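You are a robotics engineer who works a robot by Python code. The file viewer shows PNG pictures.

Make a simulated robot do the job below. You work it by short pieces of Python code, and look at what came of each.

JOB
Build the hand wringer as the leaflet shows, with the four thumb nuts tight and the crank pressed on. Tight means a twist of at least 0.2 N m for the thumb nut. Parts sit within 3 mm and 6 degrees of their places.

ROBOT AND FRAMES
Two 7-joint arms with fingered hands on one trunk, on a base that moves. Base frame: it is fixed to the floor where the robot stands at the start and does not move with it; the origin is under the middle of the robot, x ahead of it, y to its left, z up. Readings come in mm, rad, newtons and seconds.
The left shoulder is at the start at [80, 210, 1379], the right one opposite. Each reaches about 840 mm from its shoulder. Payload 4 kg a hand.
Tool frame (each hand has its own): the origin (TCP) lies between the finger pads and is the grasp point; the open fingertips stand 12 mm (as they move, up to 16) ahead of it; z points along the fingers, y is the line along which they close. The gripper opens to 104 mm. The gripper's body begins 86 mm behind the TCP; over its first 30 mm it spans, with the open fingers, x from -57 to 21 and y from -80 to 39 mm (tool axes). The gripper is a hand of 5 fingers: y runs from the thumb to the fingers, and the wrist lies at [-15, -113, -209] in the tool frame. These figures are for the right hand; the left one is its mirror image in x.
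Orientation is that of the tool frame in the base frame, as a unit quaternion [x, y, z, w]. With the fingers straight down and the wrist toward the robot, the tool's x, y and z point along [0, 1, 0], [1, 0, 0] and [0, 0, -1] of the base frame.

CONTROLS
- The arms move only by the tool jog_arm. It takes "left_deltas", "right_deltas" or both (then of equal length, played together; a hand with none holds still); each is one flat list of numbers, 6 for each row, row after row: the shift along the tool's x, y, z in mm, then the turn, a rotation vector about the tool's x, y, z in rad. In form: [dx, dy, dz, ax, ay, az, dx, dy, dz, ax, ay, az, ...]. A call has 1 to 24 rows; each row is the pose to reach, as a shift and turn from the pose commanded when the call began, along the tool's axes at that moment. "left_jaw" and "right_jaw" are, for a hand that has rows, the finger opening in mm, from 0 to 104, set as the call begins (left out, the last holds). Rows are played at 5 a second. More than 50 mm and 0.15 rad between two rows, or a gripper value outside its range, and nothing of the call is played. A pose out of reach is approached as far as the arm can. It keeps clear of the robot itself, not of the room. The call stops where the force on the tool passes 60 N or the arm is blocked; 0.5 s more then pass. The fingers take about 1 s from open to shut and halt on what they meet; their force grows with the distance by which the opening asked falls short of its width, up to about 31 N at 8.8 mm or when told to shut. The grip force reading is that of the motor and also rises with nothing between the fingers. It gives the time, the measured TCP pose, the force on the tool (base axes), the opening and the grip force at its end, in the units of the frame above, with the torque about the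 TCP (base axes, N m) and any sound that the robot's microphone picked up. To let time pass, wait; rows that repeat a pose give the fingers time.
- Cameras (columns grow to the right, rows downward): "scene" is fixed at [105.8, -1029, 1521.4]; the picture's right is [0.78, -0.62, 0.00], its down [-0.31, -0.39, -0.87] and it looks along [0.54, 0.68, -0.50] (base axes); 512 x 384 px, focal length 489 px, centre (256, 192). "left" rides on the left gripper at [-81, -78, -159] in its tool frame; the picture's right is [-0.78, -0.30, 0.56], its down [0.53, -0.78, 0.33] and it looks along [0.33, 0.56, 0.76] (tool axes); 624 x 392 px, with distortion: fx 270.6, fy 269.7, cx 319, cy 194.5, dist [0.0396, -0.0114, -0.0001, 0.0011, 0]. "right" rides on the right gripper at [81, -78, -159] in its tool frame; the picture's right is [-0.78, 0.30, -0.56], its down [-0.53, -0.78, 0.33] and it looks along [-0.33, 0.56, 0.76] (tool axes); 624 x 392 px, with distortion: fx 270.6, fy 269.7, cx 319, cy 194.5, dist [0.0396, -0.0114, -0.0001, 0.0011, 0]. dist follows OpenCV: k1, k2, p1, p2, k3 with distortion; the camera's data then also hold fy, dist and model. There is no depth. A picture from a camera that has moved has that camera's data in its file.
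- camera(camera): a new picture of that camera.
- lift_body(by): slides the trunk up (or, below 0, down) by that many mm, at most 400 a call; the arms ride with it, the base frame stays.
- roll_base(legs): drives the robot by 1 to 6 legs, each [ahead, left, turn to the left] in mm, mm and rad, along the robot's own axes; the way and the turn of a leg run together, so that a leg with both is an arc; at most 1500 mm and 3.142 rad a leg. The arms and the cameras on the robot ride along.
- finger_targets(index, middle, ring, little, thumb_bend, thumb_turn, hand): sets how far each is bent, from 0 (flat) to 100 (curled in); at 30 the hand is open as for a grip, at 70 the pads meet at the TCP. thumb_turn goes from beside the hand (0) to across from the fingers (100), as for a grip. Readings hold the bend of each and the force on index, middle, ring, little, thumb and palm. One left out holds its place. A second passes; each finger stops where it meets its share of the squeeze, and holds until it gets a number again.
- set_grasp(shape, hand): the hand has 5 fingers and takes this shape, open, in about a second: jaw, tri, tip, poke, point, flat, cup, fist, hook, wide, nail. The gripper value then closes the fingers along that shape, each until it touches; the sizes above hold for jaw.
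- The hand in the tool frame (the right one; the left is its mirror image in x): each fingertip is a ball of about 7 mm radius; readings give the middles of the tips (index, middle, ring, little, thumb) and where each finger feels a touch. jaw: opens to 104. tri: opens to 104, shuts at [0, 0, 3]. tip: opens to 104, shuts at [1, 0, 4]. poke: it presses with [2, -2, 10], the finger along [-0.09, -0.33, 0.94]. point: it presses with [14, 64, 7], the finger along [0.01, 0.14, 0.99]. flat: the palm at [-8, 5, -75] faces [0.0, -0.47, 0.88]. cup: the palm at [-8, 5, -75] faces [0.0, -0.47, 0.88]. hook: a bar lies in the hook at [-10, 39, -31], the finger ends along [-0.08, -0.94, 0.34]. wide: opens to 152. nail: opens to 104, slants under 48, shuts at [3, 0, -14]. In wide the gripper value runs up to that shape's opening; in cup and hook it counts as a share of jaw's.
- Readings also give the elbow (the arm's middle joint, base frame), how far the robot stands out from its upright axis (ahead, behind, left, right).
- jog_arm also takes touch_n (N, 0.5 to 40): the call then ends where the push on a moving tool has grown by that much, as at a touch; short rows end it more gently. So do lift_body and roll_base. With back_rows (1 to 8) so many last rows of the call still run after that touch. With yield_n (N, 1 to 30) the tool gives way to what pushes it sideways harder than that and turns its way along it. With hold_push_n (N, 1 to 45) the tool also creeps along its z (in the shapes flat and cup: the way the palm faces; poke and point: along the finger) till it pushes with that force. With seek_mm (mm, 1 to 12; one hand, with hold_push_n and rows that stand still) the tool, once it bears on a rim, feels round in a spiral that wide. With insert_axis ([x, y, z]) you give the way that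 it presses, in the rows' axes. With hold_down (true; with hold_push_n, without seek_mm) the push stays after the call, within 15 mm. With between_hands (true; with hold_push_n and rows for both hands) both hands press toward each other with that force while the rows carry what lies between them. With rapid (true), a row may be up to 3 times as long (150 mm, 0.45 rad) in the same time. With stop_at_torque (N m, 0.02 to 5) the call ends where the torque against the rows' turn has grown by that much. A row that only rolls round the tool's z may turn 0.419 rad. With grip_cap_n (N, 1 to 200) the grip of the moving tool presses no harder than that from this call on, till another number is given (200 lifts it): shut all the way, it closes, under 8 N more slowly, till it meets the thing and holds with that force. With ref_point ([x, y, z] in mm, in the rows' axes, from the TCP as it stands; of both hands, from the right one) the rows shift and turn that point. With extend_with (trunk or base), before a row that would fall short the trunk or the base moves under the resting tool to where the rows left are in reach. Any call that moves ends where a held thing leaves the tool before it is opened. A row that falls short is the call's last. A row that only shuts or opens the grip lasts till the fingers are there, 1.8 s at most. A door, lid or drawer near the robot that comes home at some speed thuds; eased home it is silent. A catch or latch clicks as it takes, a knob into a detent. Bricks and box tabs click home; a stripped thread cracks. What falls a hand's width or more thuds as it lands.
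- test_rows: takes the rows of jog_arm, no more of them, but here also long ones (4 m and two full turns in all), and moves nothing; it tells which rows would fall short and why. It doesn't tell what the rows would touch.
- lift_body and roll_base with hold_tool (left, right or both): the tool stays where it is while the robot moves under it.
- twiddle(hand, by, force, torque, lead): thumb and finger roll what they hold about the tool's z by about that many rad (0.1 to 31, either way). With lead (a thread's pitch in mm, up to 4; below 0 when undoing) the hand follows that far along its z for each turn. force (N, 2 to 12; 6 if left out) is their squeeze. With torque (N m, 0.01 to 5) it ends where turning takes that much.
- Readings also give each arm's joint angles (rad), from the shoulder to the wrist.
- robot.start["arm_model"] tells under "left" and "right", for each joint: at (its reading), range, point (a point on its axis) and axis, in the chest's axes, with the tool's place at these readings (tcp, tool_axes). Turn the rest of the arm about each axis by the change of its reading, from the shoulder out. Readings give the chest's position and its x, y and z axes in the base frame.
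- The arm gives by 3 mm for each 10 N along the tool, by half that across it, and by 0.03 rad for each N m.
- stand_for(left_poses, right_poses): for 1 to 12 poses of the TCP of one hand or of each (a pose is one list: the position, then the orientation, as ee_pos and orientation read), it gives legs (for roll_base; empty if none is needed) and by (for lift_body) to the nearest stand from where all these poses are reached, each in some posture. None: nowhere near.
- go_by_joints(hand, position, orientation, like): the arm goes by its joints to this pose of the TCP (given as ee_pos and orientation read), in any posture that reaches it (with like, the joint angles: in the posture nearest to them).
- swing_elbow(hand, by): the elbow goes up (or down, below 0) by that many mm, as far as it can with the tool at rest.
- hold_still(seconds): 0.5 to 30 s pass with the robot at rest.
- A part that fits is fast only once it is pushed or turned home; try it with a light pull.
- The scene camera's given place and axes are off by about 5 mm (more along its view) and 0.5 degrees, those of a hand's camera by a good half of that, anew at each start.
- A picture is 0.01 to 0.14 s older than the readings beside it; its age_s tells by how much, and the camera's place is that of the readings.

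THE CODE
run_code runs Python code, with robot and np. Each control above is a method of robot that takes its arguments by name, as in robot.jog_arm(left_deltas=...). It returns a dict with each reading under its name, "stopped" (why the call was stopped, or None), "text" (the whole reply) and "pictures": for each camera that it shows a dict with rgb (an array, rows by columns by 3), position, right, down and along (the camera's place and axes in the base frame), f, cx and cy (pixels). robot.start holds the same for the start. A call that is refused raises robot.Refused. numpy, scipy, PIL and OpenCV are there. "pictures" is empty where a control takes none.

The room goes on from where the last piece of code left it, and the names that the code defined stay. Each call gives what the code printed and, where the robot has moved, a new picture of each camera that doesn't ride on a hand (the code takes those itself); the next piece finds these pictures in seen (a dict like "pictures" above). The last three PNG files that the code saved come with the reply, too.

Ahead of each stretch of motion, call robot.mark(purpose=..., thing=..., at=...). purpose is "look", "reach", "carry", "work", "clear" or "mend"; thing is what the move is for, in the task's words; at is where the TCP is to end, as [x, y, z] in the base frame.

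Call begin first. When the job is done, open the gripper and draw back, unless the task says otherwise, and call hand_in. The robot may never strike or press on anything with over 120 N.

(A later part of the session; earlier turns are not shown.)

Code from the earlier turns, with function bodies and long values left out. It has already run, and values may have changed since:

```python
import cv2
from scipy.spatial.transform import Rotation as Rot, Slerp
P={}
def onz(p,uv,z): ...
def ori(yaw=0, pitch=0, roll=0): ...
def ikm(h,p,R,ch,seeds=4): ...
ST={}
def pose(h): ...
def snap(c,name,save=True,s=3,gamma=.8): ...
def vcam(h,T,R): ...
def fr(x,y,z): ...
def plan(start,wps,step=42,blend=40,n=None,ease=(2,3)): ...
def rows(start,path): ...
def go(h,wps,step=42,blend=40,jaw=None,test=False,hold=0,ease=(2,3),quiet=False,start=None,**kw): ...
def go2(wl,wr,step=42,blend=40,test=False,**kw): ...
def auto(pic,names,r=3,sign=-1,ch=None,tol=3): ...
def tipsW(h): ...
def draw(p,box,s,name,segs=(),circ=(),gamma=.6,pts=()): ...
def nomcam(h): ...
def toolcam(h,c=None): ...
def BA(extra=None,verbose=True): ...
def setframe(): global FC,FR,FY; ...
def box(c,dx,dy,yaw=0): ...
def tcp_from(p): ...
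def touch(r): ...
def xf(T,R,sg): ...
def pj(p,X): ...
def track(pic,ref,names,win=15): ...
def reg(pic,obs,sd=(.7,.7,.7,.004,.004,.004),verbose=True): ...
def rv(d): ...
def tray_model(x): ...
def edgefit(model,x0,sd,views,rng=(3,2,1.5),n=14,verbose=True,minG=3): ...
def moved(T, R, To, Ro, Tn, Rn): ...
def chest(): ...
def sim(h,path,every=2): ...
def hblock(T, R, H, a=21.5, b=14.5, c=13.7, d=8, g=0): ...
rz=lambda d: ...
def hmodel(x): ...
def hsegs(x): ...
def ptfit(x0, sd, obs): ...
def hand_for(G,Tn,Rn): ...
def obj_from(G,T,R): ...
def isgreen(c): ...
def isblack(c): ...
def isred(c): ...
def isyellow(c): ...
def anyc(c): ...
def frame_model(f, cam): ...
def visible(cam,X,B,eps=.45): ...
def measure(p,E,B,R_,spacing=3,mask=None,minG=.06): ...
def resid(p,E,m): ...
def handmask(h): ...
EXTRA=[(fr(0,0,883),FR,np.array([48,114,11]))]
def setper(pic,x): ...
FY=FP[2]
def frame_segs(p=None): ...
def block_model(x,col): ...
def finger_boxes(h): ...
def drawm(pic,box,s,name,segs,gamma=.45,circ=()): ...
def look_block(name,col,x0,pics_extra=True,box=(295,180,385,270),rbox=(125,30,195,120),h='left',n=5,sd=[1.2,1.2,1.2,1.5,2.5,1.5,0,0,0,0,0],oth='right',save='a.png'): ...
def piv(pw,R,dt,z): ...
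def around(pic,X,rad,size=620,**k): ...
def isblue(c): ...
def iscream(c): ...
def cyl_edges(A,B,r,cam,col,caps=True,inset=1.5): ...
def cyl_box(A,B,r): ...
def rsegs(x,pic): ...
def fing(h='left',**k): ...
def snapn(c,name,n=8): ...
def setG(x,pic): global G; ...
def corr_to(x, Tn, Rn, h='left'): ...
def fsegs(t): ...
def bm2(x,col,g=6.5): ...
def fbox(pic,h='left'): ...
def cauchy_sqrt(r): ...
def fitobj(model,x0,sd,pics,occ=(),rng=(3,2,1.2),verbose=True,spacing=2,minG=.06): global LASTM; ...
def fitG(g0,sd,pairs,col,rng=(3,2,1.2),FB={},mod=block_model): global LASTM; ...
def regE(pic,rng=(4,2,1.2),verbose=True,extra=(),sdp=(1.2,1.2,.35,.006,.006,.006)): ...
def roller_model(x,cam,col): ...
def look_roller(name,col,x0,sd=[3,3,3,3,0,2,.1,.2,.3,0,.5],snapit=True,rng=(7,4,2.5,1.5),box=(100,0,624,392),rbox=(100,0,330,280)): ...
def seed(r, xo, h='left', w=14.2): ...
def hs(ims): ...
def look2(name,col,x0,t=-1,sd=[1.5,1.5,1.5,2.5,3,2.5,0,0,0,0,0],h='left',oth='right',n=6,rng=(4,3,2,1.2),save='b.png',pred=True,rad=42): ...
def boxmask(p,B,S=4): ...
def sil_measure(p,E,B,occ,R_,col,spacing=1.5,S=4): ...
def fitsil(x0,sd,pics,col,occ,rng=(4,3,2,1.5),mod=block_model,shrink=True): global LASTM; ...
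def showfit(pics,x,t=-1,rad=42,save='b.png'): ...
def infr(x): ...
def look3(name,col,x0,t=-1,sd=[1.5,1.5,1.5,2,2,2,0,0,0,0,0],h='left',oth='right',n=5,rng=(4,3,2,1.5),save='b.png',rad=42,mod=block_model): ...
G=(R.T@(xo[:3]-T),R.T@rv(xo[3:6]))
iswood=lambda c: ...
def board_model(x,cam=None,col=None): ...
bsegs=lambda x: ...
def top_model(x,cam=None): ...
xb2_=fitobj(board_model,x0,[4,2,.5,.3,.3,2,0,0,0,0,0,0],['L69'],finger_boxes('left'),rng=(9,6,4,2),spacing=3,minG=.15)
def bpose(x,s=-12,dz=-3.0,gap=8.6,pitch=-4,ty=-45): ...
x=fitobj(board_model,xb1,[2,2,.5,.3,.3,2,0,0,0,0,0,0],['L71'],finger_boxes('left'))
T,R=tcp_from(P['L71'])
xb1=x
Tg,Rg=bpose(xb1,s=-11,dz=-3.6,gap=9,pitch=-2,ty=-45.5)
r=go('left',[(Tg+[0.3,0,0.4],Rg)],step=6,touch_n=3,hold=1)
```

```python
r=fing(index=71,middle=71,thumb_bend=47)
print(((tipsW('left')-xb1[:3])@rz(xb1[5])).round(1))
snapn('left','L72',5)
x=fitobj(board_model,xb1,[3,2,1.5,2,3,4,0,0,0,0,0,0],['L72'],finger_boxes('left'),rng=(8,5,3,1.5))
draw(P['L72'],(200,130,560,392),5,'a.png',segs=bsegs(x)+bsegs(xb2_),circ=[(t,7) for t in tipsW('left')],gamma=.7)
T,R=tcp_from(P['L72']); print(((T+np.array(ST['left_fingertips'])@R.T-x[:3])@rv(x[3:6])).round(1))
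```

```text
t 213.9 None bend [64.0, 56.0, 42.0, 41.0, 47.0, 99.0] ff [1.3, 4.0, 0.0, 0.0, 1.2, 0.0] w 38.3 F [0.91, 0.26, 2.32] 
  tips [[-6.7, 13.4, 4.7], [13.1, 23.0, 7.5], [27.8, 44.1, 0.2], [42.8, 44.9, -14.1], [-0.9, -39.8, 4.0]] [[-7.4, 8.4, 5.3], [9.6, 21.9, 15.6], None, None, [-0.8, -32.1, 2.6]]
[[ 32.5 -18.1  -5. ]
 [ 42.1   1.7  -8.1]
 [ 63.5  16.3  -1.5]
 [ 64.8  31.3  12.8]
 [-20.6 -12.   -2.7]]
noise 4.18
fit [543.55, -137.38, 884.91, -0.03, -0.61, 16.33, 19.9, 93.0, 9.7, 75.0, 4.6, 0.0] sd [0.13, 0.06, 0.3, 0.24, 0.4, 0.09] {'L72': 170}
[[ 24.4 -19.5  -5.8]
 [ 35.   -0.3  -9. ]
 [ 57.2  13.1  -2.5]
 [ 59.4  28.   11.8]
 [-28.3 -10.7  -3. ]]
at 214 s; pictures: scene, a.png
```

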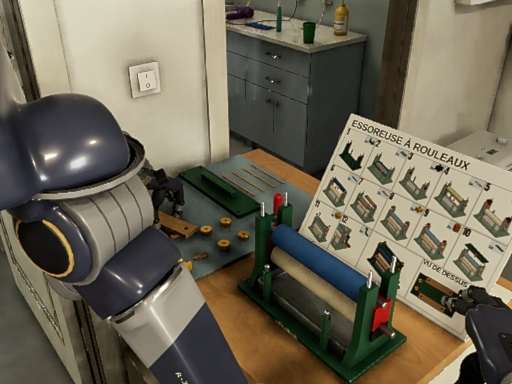

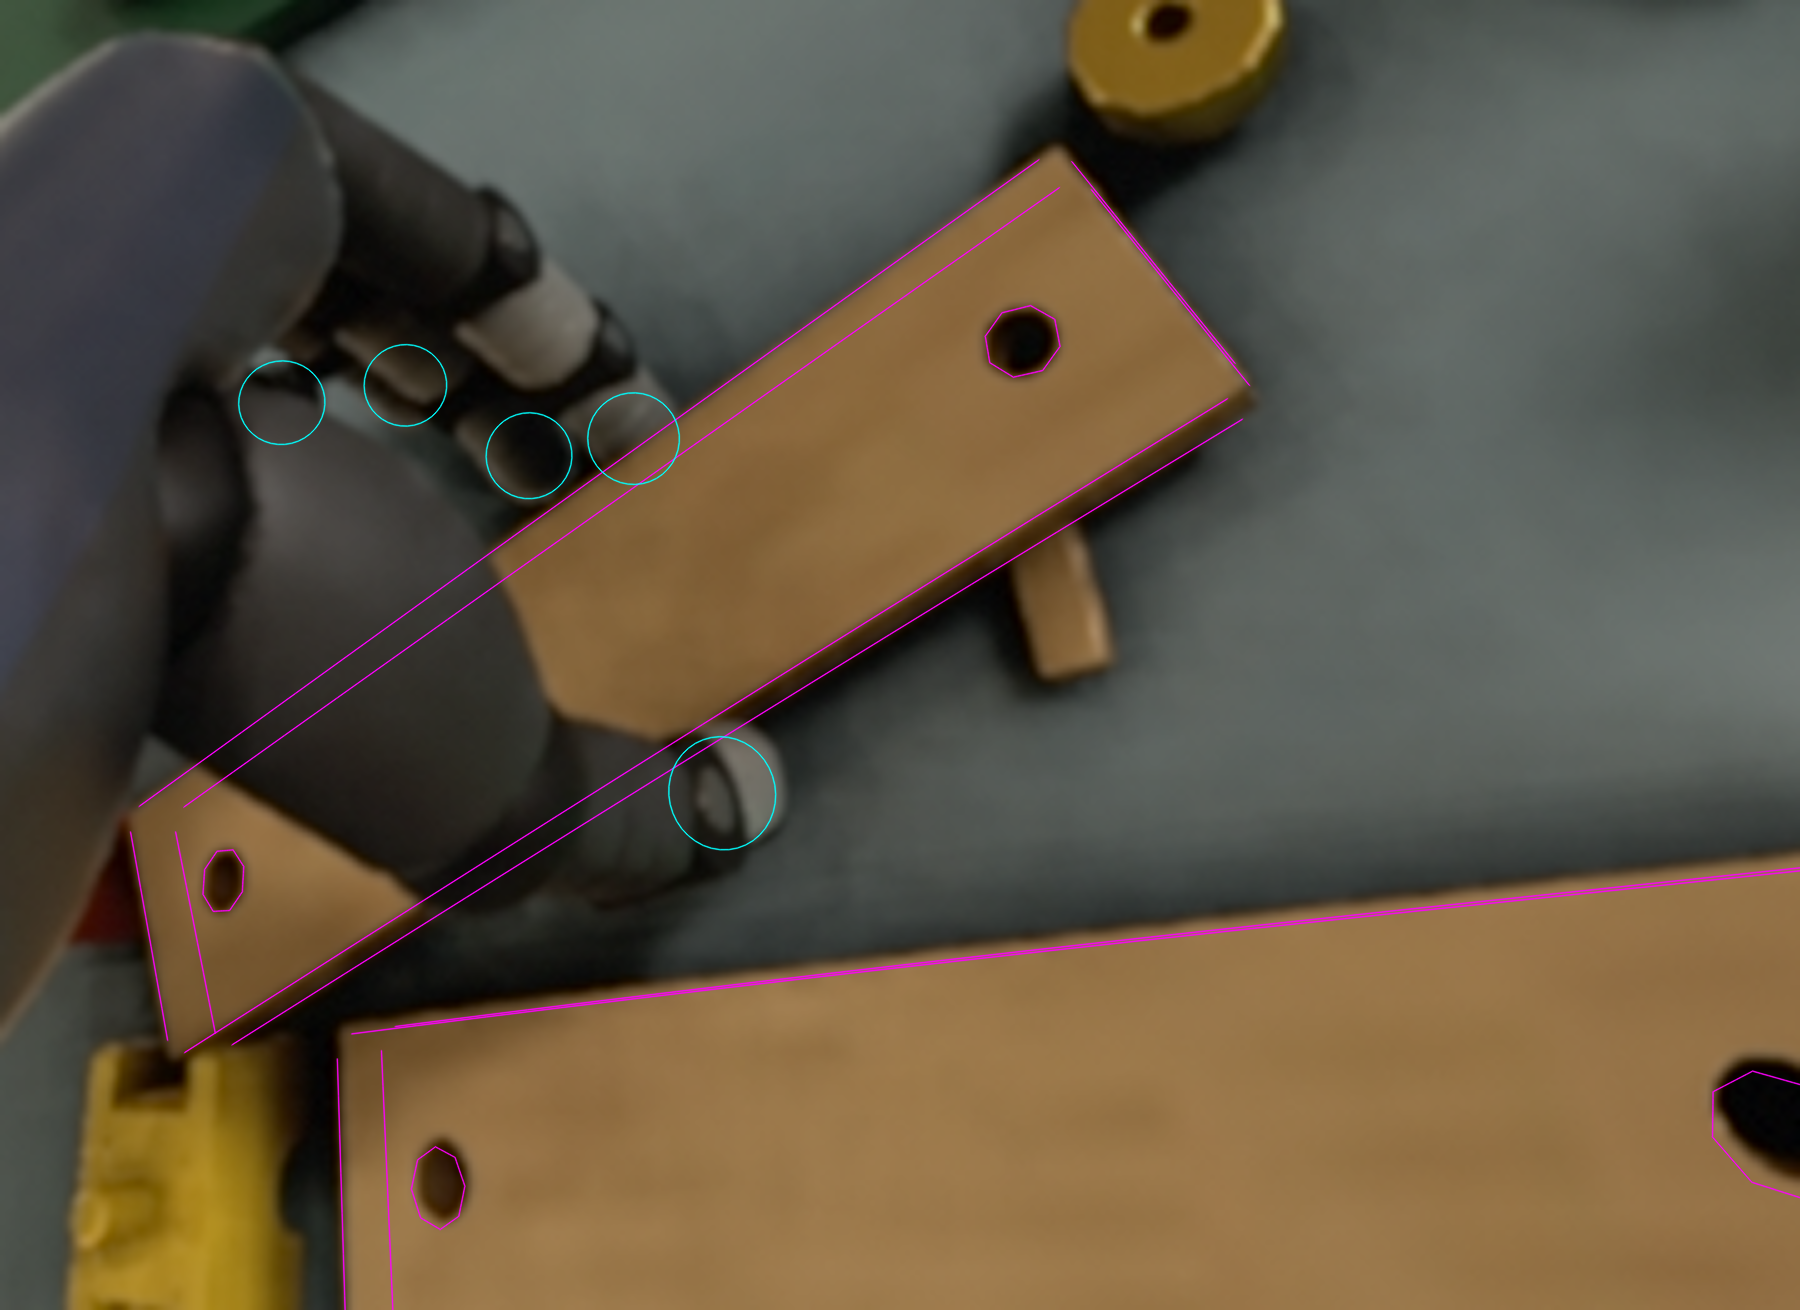

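```python
snapn('left','L73',5)
print(ST['clock'],ST['left_ee_pos'],ST['left_bend'],ST['left_finger forces'],ST['left_fingertips'],ST.get('left_touch'),ST['left_ft_force'])
x=fitobj(board_model,x,[3,2,1.5,2,3,4,0,0,0,0,0,0],['L73'],finger_boxes('left'),rng=(5,3,1.5))
draw(P['L73'],(200,130,560,392),5,'a.png',segs=bsegs(x)+bsegs(xb2_),circ=[(t,7) for t in tipsW('left')],gamma=.7)
T,R=tcp_from(P['L73']); print(((T+np.array(ST['left_fingertips'])@R.T-x[:3])@rv(x[3:6])).round(1)); print(tipsW('left').round(1))
print(np.degrees(Rot.from_matrix(pose('left')[1]@Rg.T).as_rotvec()))
```

```text
213.9 [558.3, -145.1, 884.5] [64.0, 56.0, 42.0, 41.0, 47.0, 99.0] [1.3, 4.0, 0.0, 0.0, 1.2, 0.0] [[-6.7, 13.4, 4.7], [13.1, 23.0, 7.5], [27.8, 44.1, 0.2], [42.8, 44.9, -14.1], [-0.9, -39.8, 4.0]] [[-7.4, 8.4, 5.3], [9.6, 21.9, 15.6], None, None, [-0.8, -32.1, 2.6]] [0.9, -0.1, 4.0]
fit [543.55, -137.39, 884.91, -0.03, -0.62, 16.33, 19.9, 93.0, 9.7, 75.0, 4.6, 0.0] sd [0.13, 0.06, 0.3, 0.24, 0.41, 0.09] {'L73': 169}
[[ 24.4 -19.5  -5.9]
 [ 35.   -0.3  -9. ]
 [ 57.2  13.1  -2.5]
 [ 59.4  28.   11.8]
 [-28.3 -10.7  -3. ]]
[[ 572.7 -148.7  879.4]
 [ 577.6 -127.3  876.3]
 [ 595.  -108.2  883. ]
 [ 592.9  -93.2  897.2]
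 [ 519.6 -154.9  881.7]]
[ 0.01482664 -0.28574367 -0.32088789]
at 214 s; pictures: a.png
```

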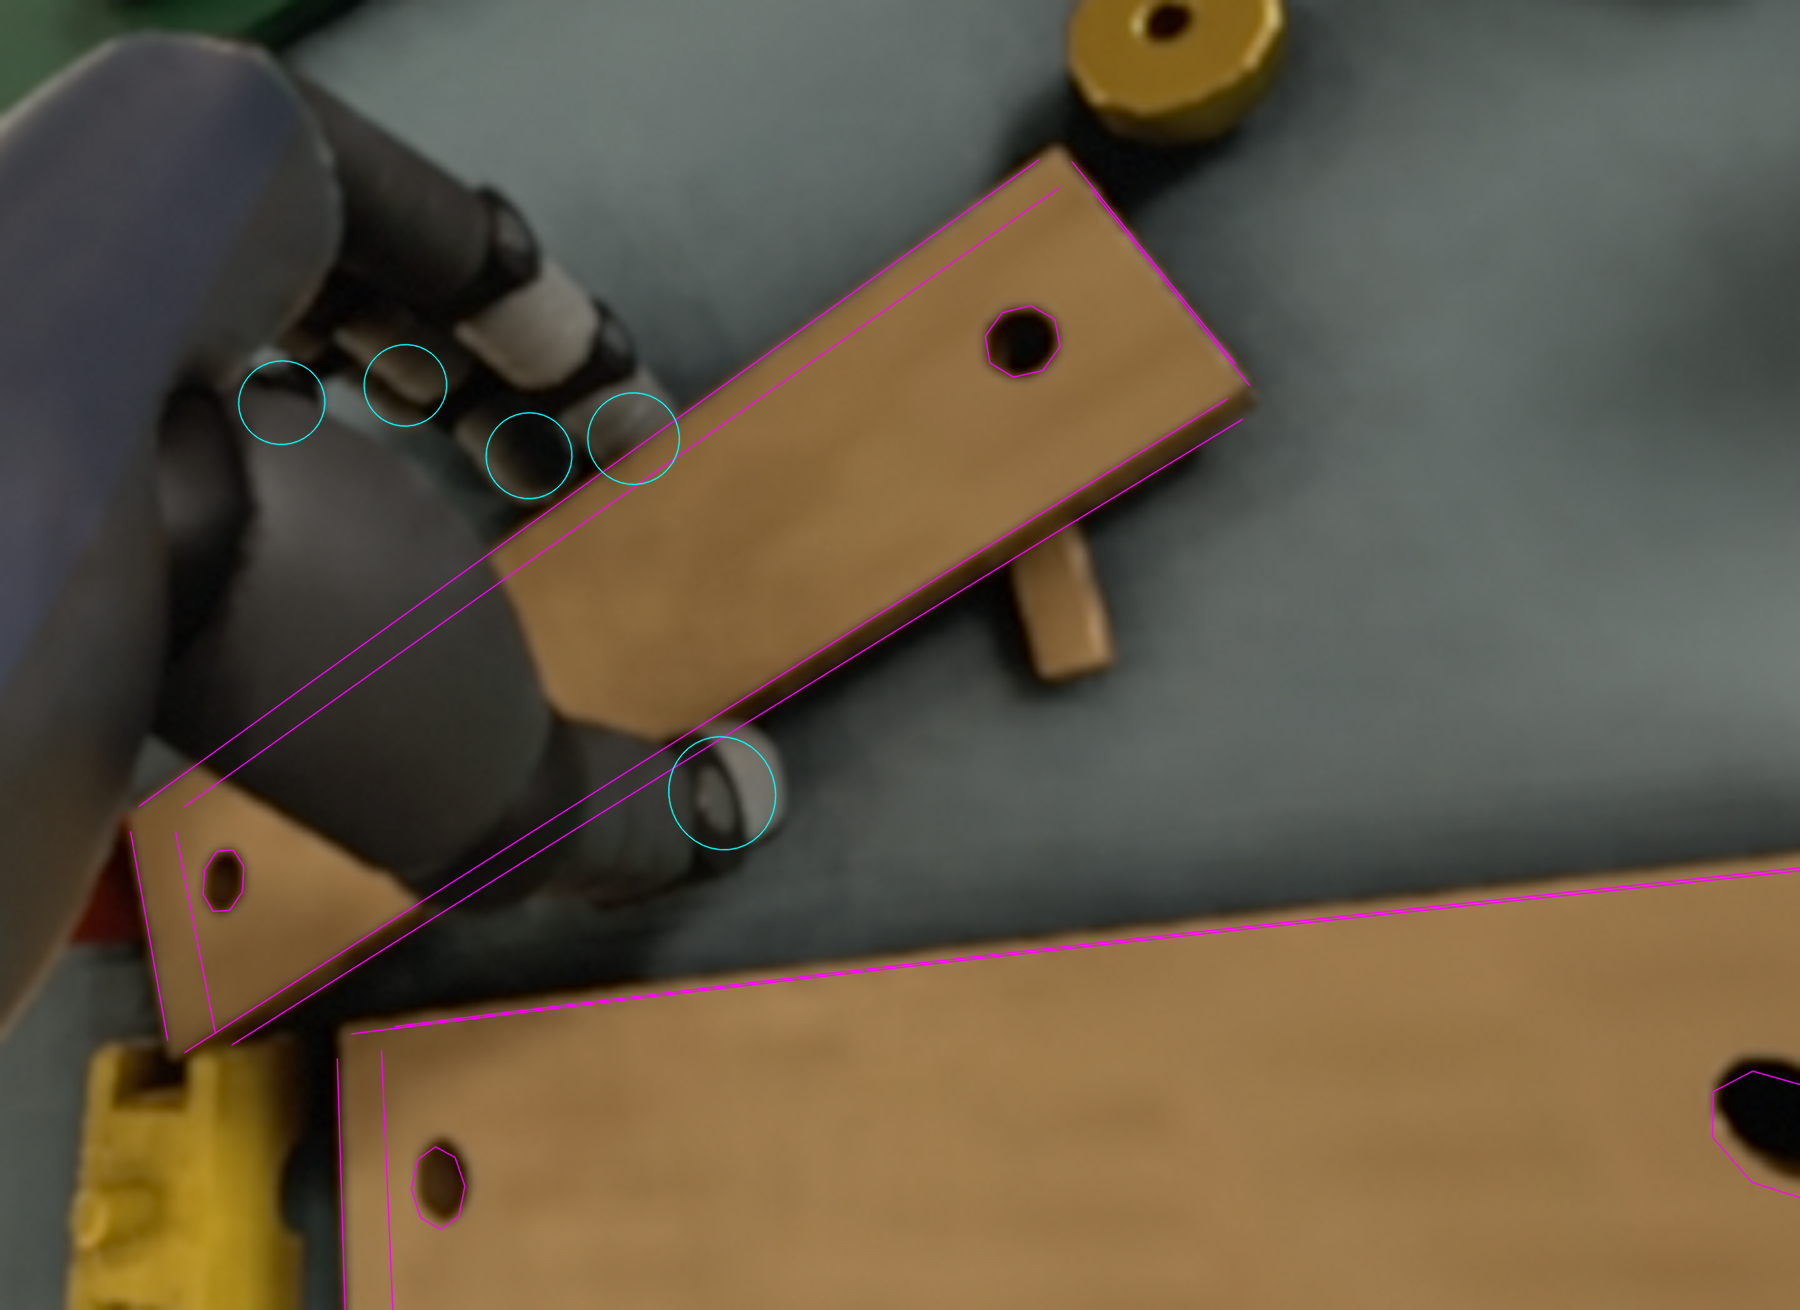

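```python
T,R=pose('left')
r=go('left',[(T+[1.5,0,3.5],R)],step=3,hold=2)
def st(h='left'): print(ST['clock'],ST[h+'_ee_pos'],'bend',ST[h+'_bend'],'ff',ST[h+'_finger forces'],'\n  tips',ST[h+'_fingertips'],'touch',ST.get(h+'_touch'),'F',ST[h+'_ft_force'])
snapn('left','L74',5); st()
x=fitobj(board_model,x,[3,2,2,2,3,4,0,0,0,0,0,0],['L74'],finger_boxes('left'),rng=(8,5,3,1.5))
draw(P['L74'],(200,130,560,392),5,'a.png',segs=bsegs(x)+bsegs(xb2_),circ=[(t,7) for t in tipsW('left')],gamma=.7)
T,R=tcp_from(P['L74']); print(((T+np.array(ST['left_fingertips'])@R.T-x[:3])@rv(x[3:6])).round(1)); print(tipsW('left').round(1))
```

```text
t 215.3 stopped: None
  left pos [559.6, -145.4, 886.5] F [0.2, 0.5, -0.5] T [-0.03, -0.01, 0.05] w 35.7 gf 8.0 ff [7.7, 0.1, 0.1, 0.1, 7.7, 0.1] elbow [283.0, -395.1, 1047.5]
  err [-0.2 -0.3 -1.5] [-0.12  0.39  0.16]
215.3 [559.6, -145.4, 886.5] bend [65.0, 62.0, 42.0, 41.0, 45.0, 100.0] ff [7.7, 0.1, 0.1, 0.1, 7.7, 0.1] 
  tips [[-6.1, 11.5, 4.4], [12.6, 15.9, 6.1], [27.8, 44.1, 0.2], [42.8, 44.9, -14.1], [0.9, -39.2, 3.7]] touch [[-6.4, 6.8, 5.2], None, None, None, [1.1, -33.2, 2.9]] F [0.2, 0.5, -0.5]
fit [540.08, -137.43, 885.99, -1.53, -0.7, 11.85, 19.9, 93.0, 9.7, 75.0, 4.6, 0.0] sd [0.1, 0.07, 0.3, 0.21, 0.43, 0.07] {'L74': 172}
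[[ 26.7 -18.9  -5. ]
 [ 30.6  -0.1  -6.4]
 [ 58.7  15.6  -1.4]
 [ 59.9  30.2  13.2]
 [-24.1 -13.1  -1.7]]
[[ 572.  -148.8  881.7]
 [ 572.  -129.6  879.8]
 [ 596.2 -108.4  884.6]
 [ 594.1  -93.4  898.9]
 [ 521.1 -153.4  884.3]]
at 215 s; pictures: scene, a.png
```

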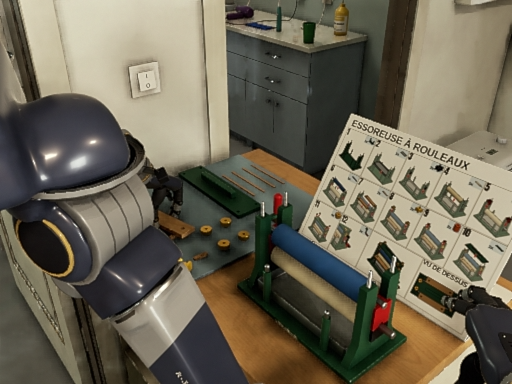

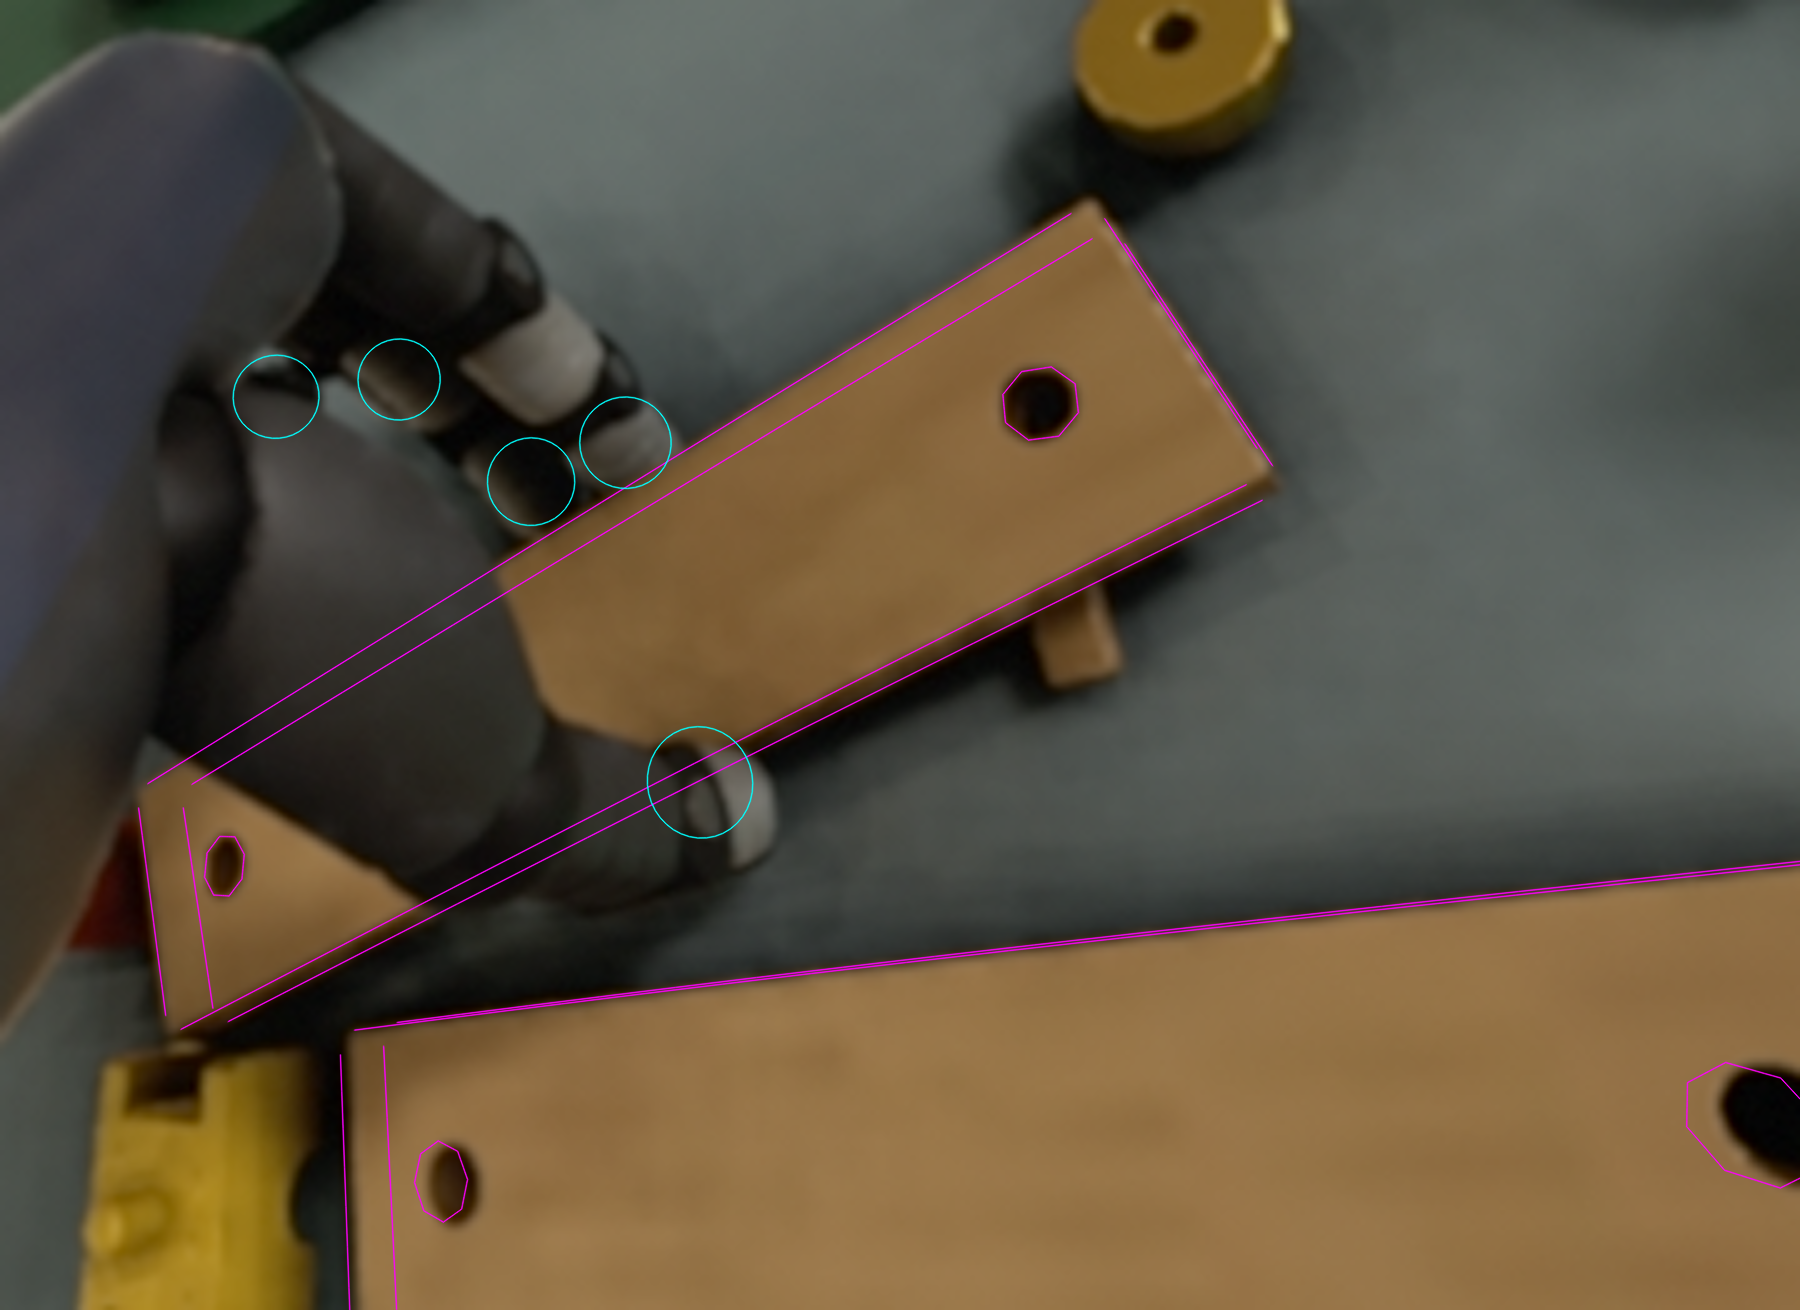

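```python
r=fing(middle=71)
snapn('left','L75',5); st()
x=fitobj(board_model,x,[3,2,2,2,3,4,0,0,0,0,0,0],['L75'],finger_boxes('left'),rng=(8,5,3,1.5))
draw(P['L75'],(200,130,560,392),5,'a.png',segs=bsegs(x)+bsegs(xb2_),circ=[(t,7) for t in tipsW('left')],gamma=.7)
T,R=tcp_from(P['L75']); print(((T+np.array(ST['left_fingertips'])@R.T-x[:3])@rv(x[3:6])).round(1))
print(((T+np.array([t for t in ST['left_touch'] if t])@R.T-x[:3])@rv(x[3:6])).round(1))
```

```text
t 216.1 None bend [68.0, 70.0, 42.0, 41.0, 49.0, 99.0] ff [4.7, 6.2, 0.0, 0.0, 10.8, 0.0] w 36.0 F [-0.17, 0.06, -0.21] 
  tips [[-6.7, 8.0, 4.9], [12.0, 6.5, 3.1], [27.8, 44.1, 0.2], [42.8, 44.9, -14.1], [-0.8, -42.4, 2.8]] [[-5.7, 3.7, 5.2], [11.7, 3.5, 3.0], None, None, [-0.1, -37.6, 2.1]]
216.1 [559.7, -145.3, 886.4] bend [68.0, 70.0, 42.0, 41.0, 49.0, 99.0] ff [4.7, 6.2, 0.0, 0.0, 10.8, 0.0] 
  tips [[-6.7, 8.0, 4.9], [12.0, 6.5, 3.1], [27.8, 44.1, 0.2], [42.8, 44.9, -14.1], [-0.8, -42.4, 2.8]] touch [[-5.7, 3.7, 5.2], [11.7, 3.5, 3.0], None, None, [-0.1, -37.6, 2.1]] F [0.8, 0.0, -1.5]
fit [538.0, -138.85, 887.39, -1.42, 0.77, 16.0, 19.9, 93.0, 9.7, 75.0, 4.6, 0.0] sd [0.11, 0.06, 0.29, 0.21, 0.39, 0.08] {'L75': 173}
[[ 24.3 -20.5  -6.1]
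 [ 23.8  -1.8  -3.9]
 [ 62.2  12.   -1.5]
 [ 64.1  26.6  13.1]
 [-25.7 -12.1  -2.7]]
[[ 20.1 -19.3  -6.3]
 [ 20.8  -1.9  -3.7]
 [-20.8 -11.6  -2.1]]
at 216 s; pictures: scene, a.png
```

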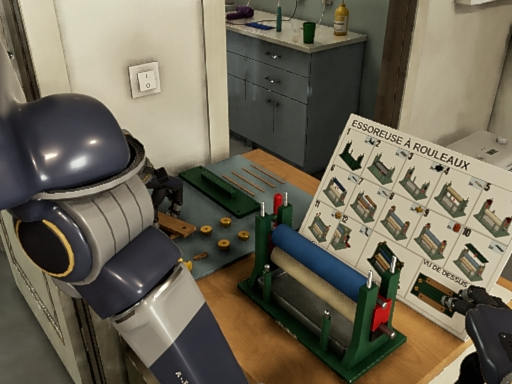

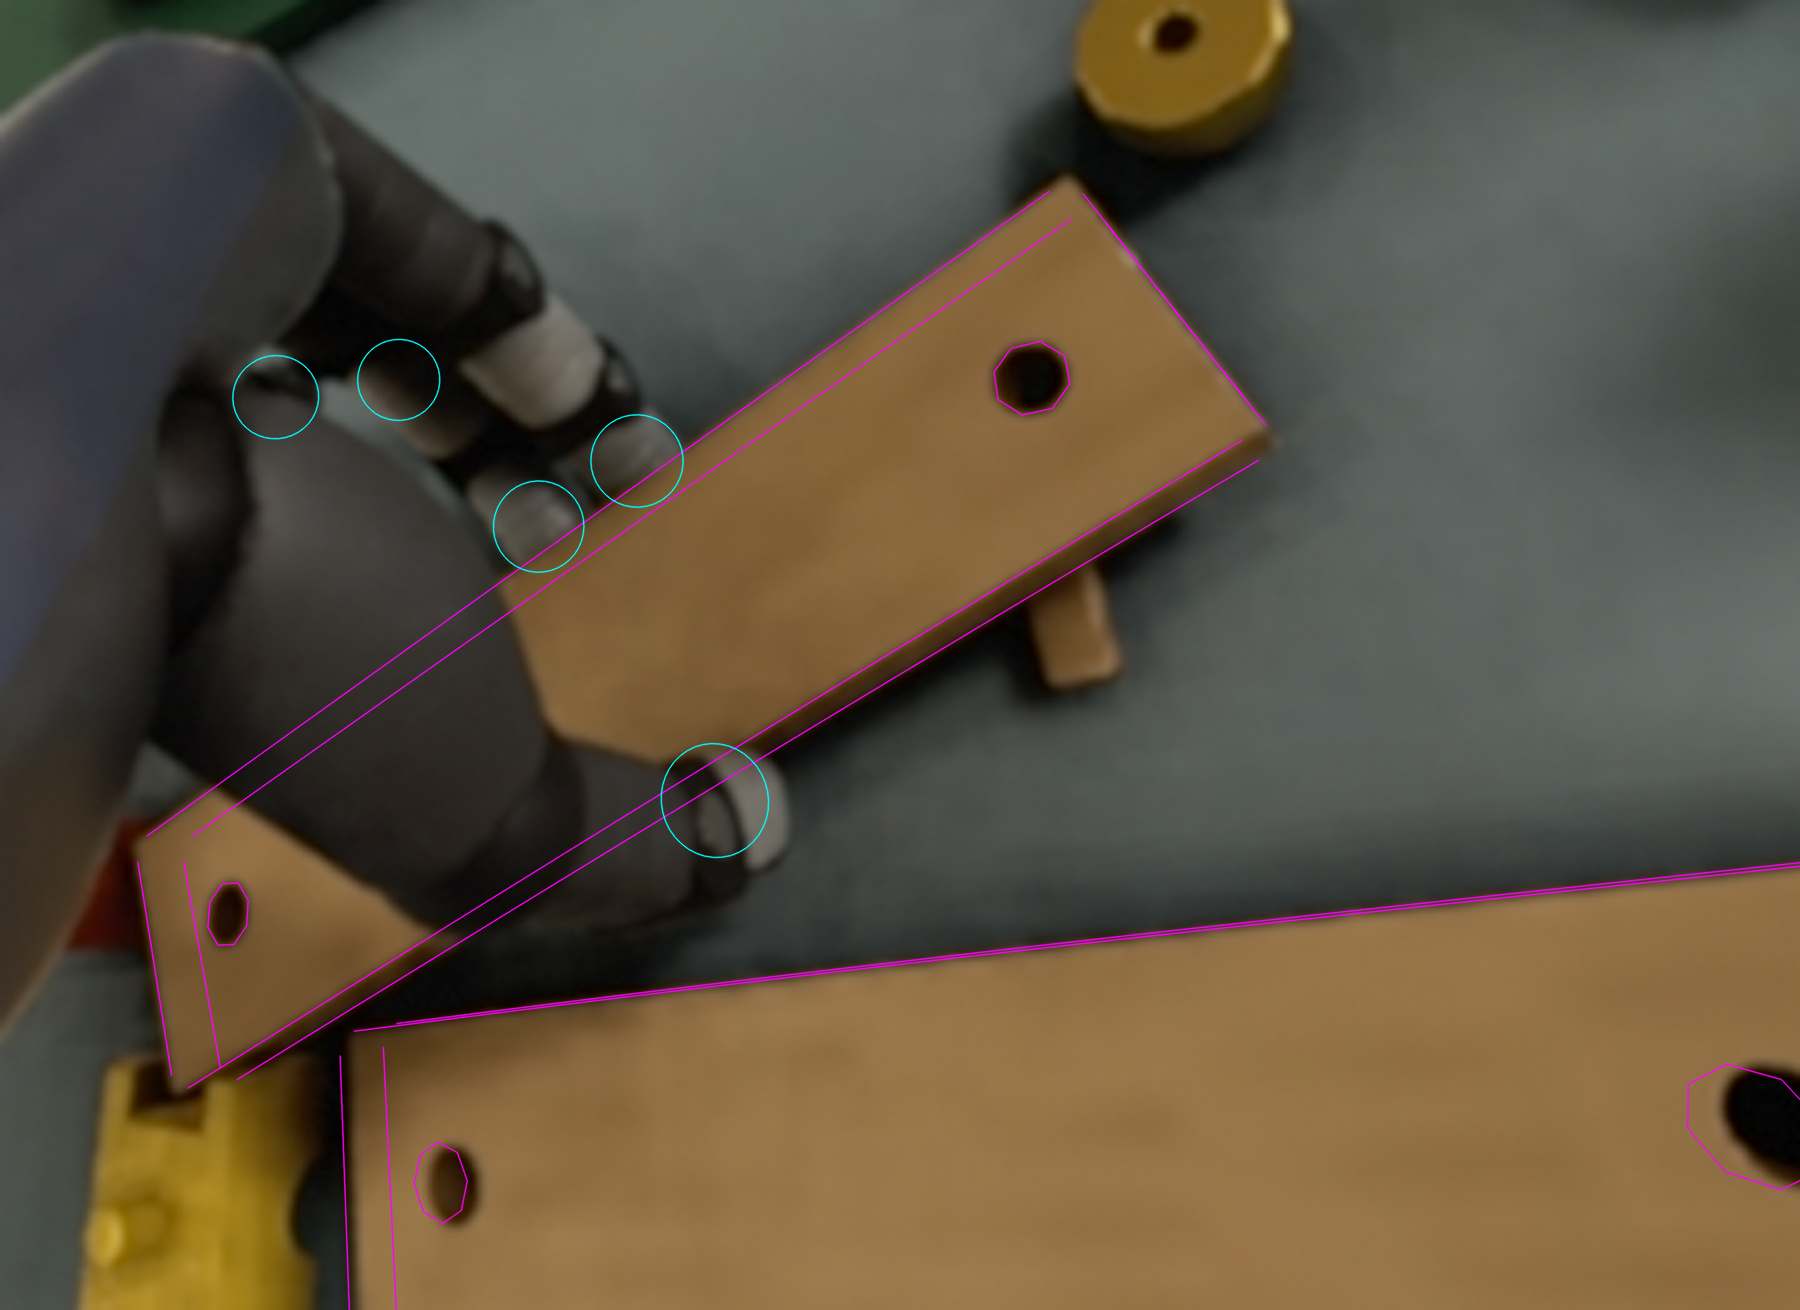

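```python
xh=x.copy(); setG(xh,'L75'); print(G[0].round(1))
def ray(p,u,v):
    K=np.array([[p['f'],0,p['cx']],[0,p.get('fy',p['f']),p['cy']],[0,0,1.]]); d=np.array(p.get('dist',[0]*5),float)
    n=cv2.undistortPoints(np.array([[[u,v]]],float),K,d)[0,0]; return n[0]*np.array(p['right'])+n[1]*np.array(p['down'])+np.array(p['along'])
T,R=tcp_from(P['L75']); c=R.T@(P['L75']['position']-T)
for q in [(790,830),(765,868),(740,895),(700,912),(620,928),(560,925),(520,925),(470,935),(440,940),(400,905),(300,845),(210,790)]:
    d=R.T@ray(P['L75'],200+q[0]/5-.4,130+q[1]/5-.4)
    print(q,[(c+d*(xx-c[0])/d[0]).round(1).tolist() for xx in (2,8)])
Tn,Rn=hand_for(G,fr(57.8,0,952.7),rz(FY)); print(Tn,np.degrees(Rot.from_matrix(Rn@ori(0,0,0).T).as_rotvec()))
print(ikm('left',Tn,Rn,chest()))
print(ikm('left',Tn+[0,0,130],Rn,chest()))
```

```text
[ 12.6 -17.5  -0.2]
(790, 830) [[2.0, -42.5, 25.6], [8.0, -39.4, 39.4]]
(765, 868) [[2.0, -48.3, 13.2], [8.0, -45.5, 26.1]]
(740, 895) [[2.0, -51.9, 3.4], [8.0, -49.4, 15.6]]
(700, 912) [[2.0, -54.0, -8.2], [8.0, -51.7, 3.0]]
(620, 928) [[2.0, -55.7, -26.8], [8.0, -53.5, -16.9]]
(560, 925) [[2.0, -55.3, -37.9], [8.0, -53.1, -28.8]]
(520, 925) [[2.0, -55.3, -44.7], [8.0, -53.1, -36.1]]
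(470, 935) [[2.0, -56.1, -52.9], [8.0, -54.0, -44.9]]
(440, 940) [[2.0, -56.5, -57.4], [8.0, -54.4, -49.7]]
(400, 905) [[2.0, -53.4, -61.9], [8.0, -51.1, -54.5]]
(300, 845) [[2.0, -48.4, -73.0], [8.0, -45.7, -66.5]]
(210, 790) [[2.0, -44.2, -82.2], [8.0, -41.2, -76.3]]
[ 694.95785127 -587.82610029  951.82125993] [ 1.29530879  1.25269987 -3.24441666]
(array([-0.89576932,  0.96901024,  0.21875958,  0.83837954, -0.58504639,
       -1.31373025,  0.67273581]), np.float64(2.0519617663258262e-13), np.float64(0.6933997464438049), array([ 369.8424038 , -381.85134286, 1078.04972154]))
(array([-1.03390135,  1.23796543,  0.54790062,  0.89770118, -0.88235193,
       -1.46658976,  0.44849585]), np.float64(3.6596776386089363e-13), np.float64(0.5405402386036304), array([ 358.67393531, -438.81488353, 1149.85470873]))
at 216 s; pictures: none, as the robot has not moved
```

```python
def ray(p,uv):
    K=np.array([[p['f'],0,p['cx']],[0,p.get('fy',p['f']),p['cy']],[0,0,1.]]); d=np.array(p.get('dist',[0]*5),float)
    n=cv2.undistortPoints(np.array([[uv]],float),K,d)[0,0]; v=n[0]*np.array(p['right'])+n[1]*np.array(p['down'])+np.array(p['along']); return v/np.linalg.norm(v)
q=np.array([600,-200,880.]); print(onz(P['L75'],np.ravel(pj(P['L75'],q)),880))
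RB1=rz(FY)@rv([0,4,0])
T1,R1=hand_for(G,fr(57.8+6,0,976),RB1); print(T1)
T,R=pose('left')
robot.mark(purpose='carry',thing='wooden board',at=hand_for(G,fr(57.8,0,958),RB1)[0].tolist())
wp=[(T+[3,-2,60],R,30),(np.array([645,-310,1098.]),R1,70),(T1+[2,0,120],R1,45),(T1,R1)]
path=go('left',wp,step=38,test=True,ease=(4,5))
for p_,R_ in path: print(p_.round(0),end=' ')
```

```text
[ 600. -200.  880.]
[ 700.85559385 -587.85816727  973.95296705]
23 rows; every row is in reach
left fingertips at the last pose, as now bent (base frame): [[708.0, -595.0, 969.0], [708.0, -577.0, 972.0], [746.0, -563.0, 972.0], [750.0, -548.0, 986.0], [658.0, -587.0, 977.0]]
[ 560. -146.  894.] [ 561. -146.  908.] [ 562. -148.  930.] [ 569. -159.  956.] [ 581. -183.  980.] [ 594. -208. 1003.] [ 606. -233. 1027.] [ 619. -258. 1050.] [ 631. -285. 1071.] [ 643. -316. 1087.] [ 653. -350. 1095.] [ 661. -386. 1097.] [ 668. -421. 1096.] [ 676. -457. 1096.] [ 683. -493. 1095.] [ 690. -528. 1095.] [ 698. -564. 1091.] [ 702. -586. 1065.] [ 702. -588. 1035.] [ 701. -588. 1010.] [ 701. -588.  992.] [ 701. -588.  980.] [ 701. -588.  974.]
at 216 s; pictures: scene
```

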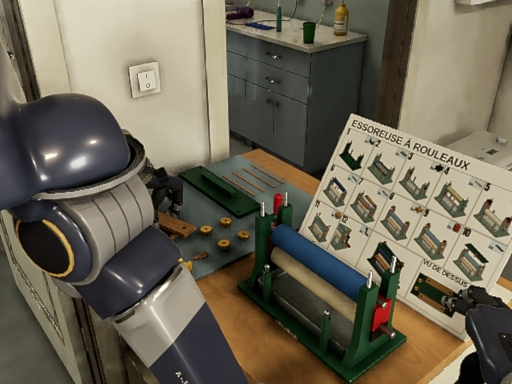

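```python
r=go('left',wp,step=38,ease=(4,5)); 
def lookb(name,x0,sd=[1.5,1.5,1.5,2,2,2,0,0,0,0,0,0],h='left',oth='right',n=5,rng=(5,3,2,1.5),box=(150,40,600,392),s=4,mod=board_model,sg=bsegs):
    x=np.array(x0,float); snapn(h,name,n)
    def pr():
        To,Ro=obj_from(G,*tcp_from(P[name])); x[:3]=To; x[3:6]=np.degrees(Rot.from_matrix(Ro).as_rotvec())
    pr(); ob=finger_boxes(h)+mod(x)[1]
    regE(name,rng=(6,4,2,1.2),extra=ob); pics=[name]
    if oth: snapn(oth,name+'r',n); regE(name+'r',extra=ob,verbose=False)
    pr(); print('pred',end=' '); infr(x)
    x=fitobj(mod,x,sd,pics,finger_boxes(h)+EXTRA,rng=rng); infr(x)
    drawm(name,box,s,'a.png',sg(x)+frame_segs(),gamma=.6)
    return x
x=lookb('L76',xh); st()
draw(P['L76r'],(120,60,480,330),5,'b.png',segs=bsegs(x),gamma=.6);
```

```text
t 221.7 stopped: None
  left pos [698.0, -586.4, 975.0] F [0.1, -0.2, -0.9] T [0.0, 0.0, -0.02] w 35.5 gf 13.4 ff [4.9, 8.6, 0.0, 0.0, 13.5, 0.0] elbow [330.3, -448.7, 1143.1]
  err [-2.9  1.5  1. ] [-0.24 -0.54  0.21]
L76 n 84 mad 0.54 [-1.0652, -1.6727, 0.1092, -0.0017, -0.0039, 0.0037] tcp shift [ 1.7 -1.   0.5]
noise 7.66
pred in frame [ 62.4   0.6 977.9] [-0.4  3.5  0.2]
fit [681.79, -572.55, 977.12, 0.31, 1.05, -1.22, 19.9, 93.0, 9.7, 75.0, 4.6, 0.0] sd [0.12, 0.06, 0.38, 0.25, 0.53, 0.09] {'L76': 153}
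in frame [ 61.3   1.7 977.1] [ 0.3  1.1 -0.9]
221.7 [698.0, -586.4, 975.0] bend [69.0, 70.0, 42.0, 41.0, 45.0, 100.0] ff [4.9, 8.6, 0.0, 0.0, 13.5, 0.0] 
  tips [[-5.1, 6.6, 4.1], [12.6, 5.9, 3.3], [27.8, 44.1, 0.2], [42.8, 44.9, -14.1], [1.6, -43.9, 2.9]] touch [[-5.9, 3.4, 3.6], [12.2, 1.8, 3.4], None, None, [1.5, -38.4, 3.0]] F [0.1, -0.2, -0.9]
at 222 s; pictures: scene, a.png, b.png
```

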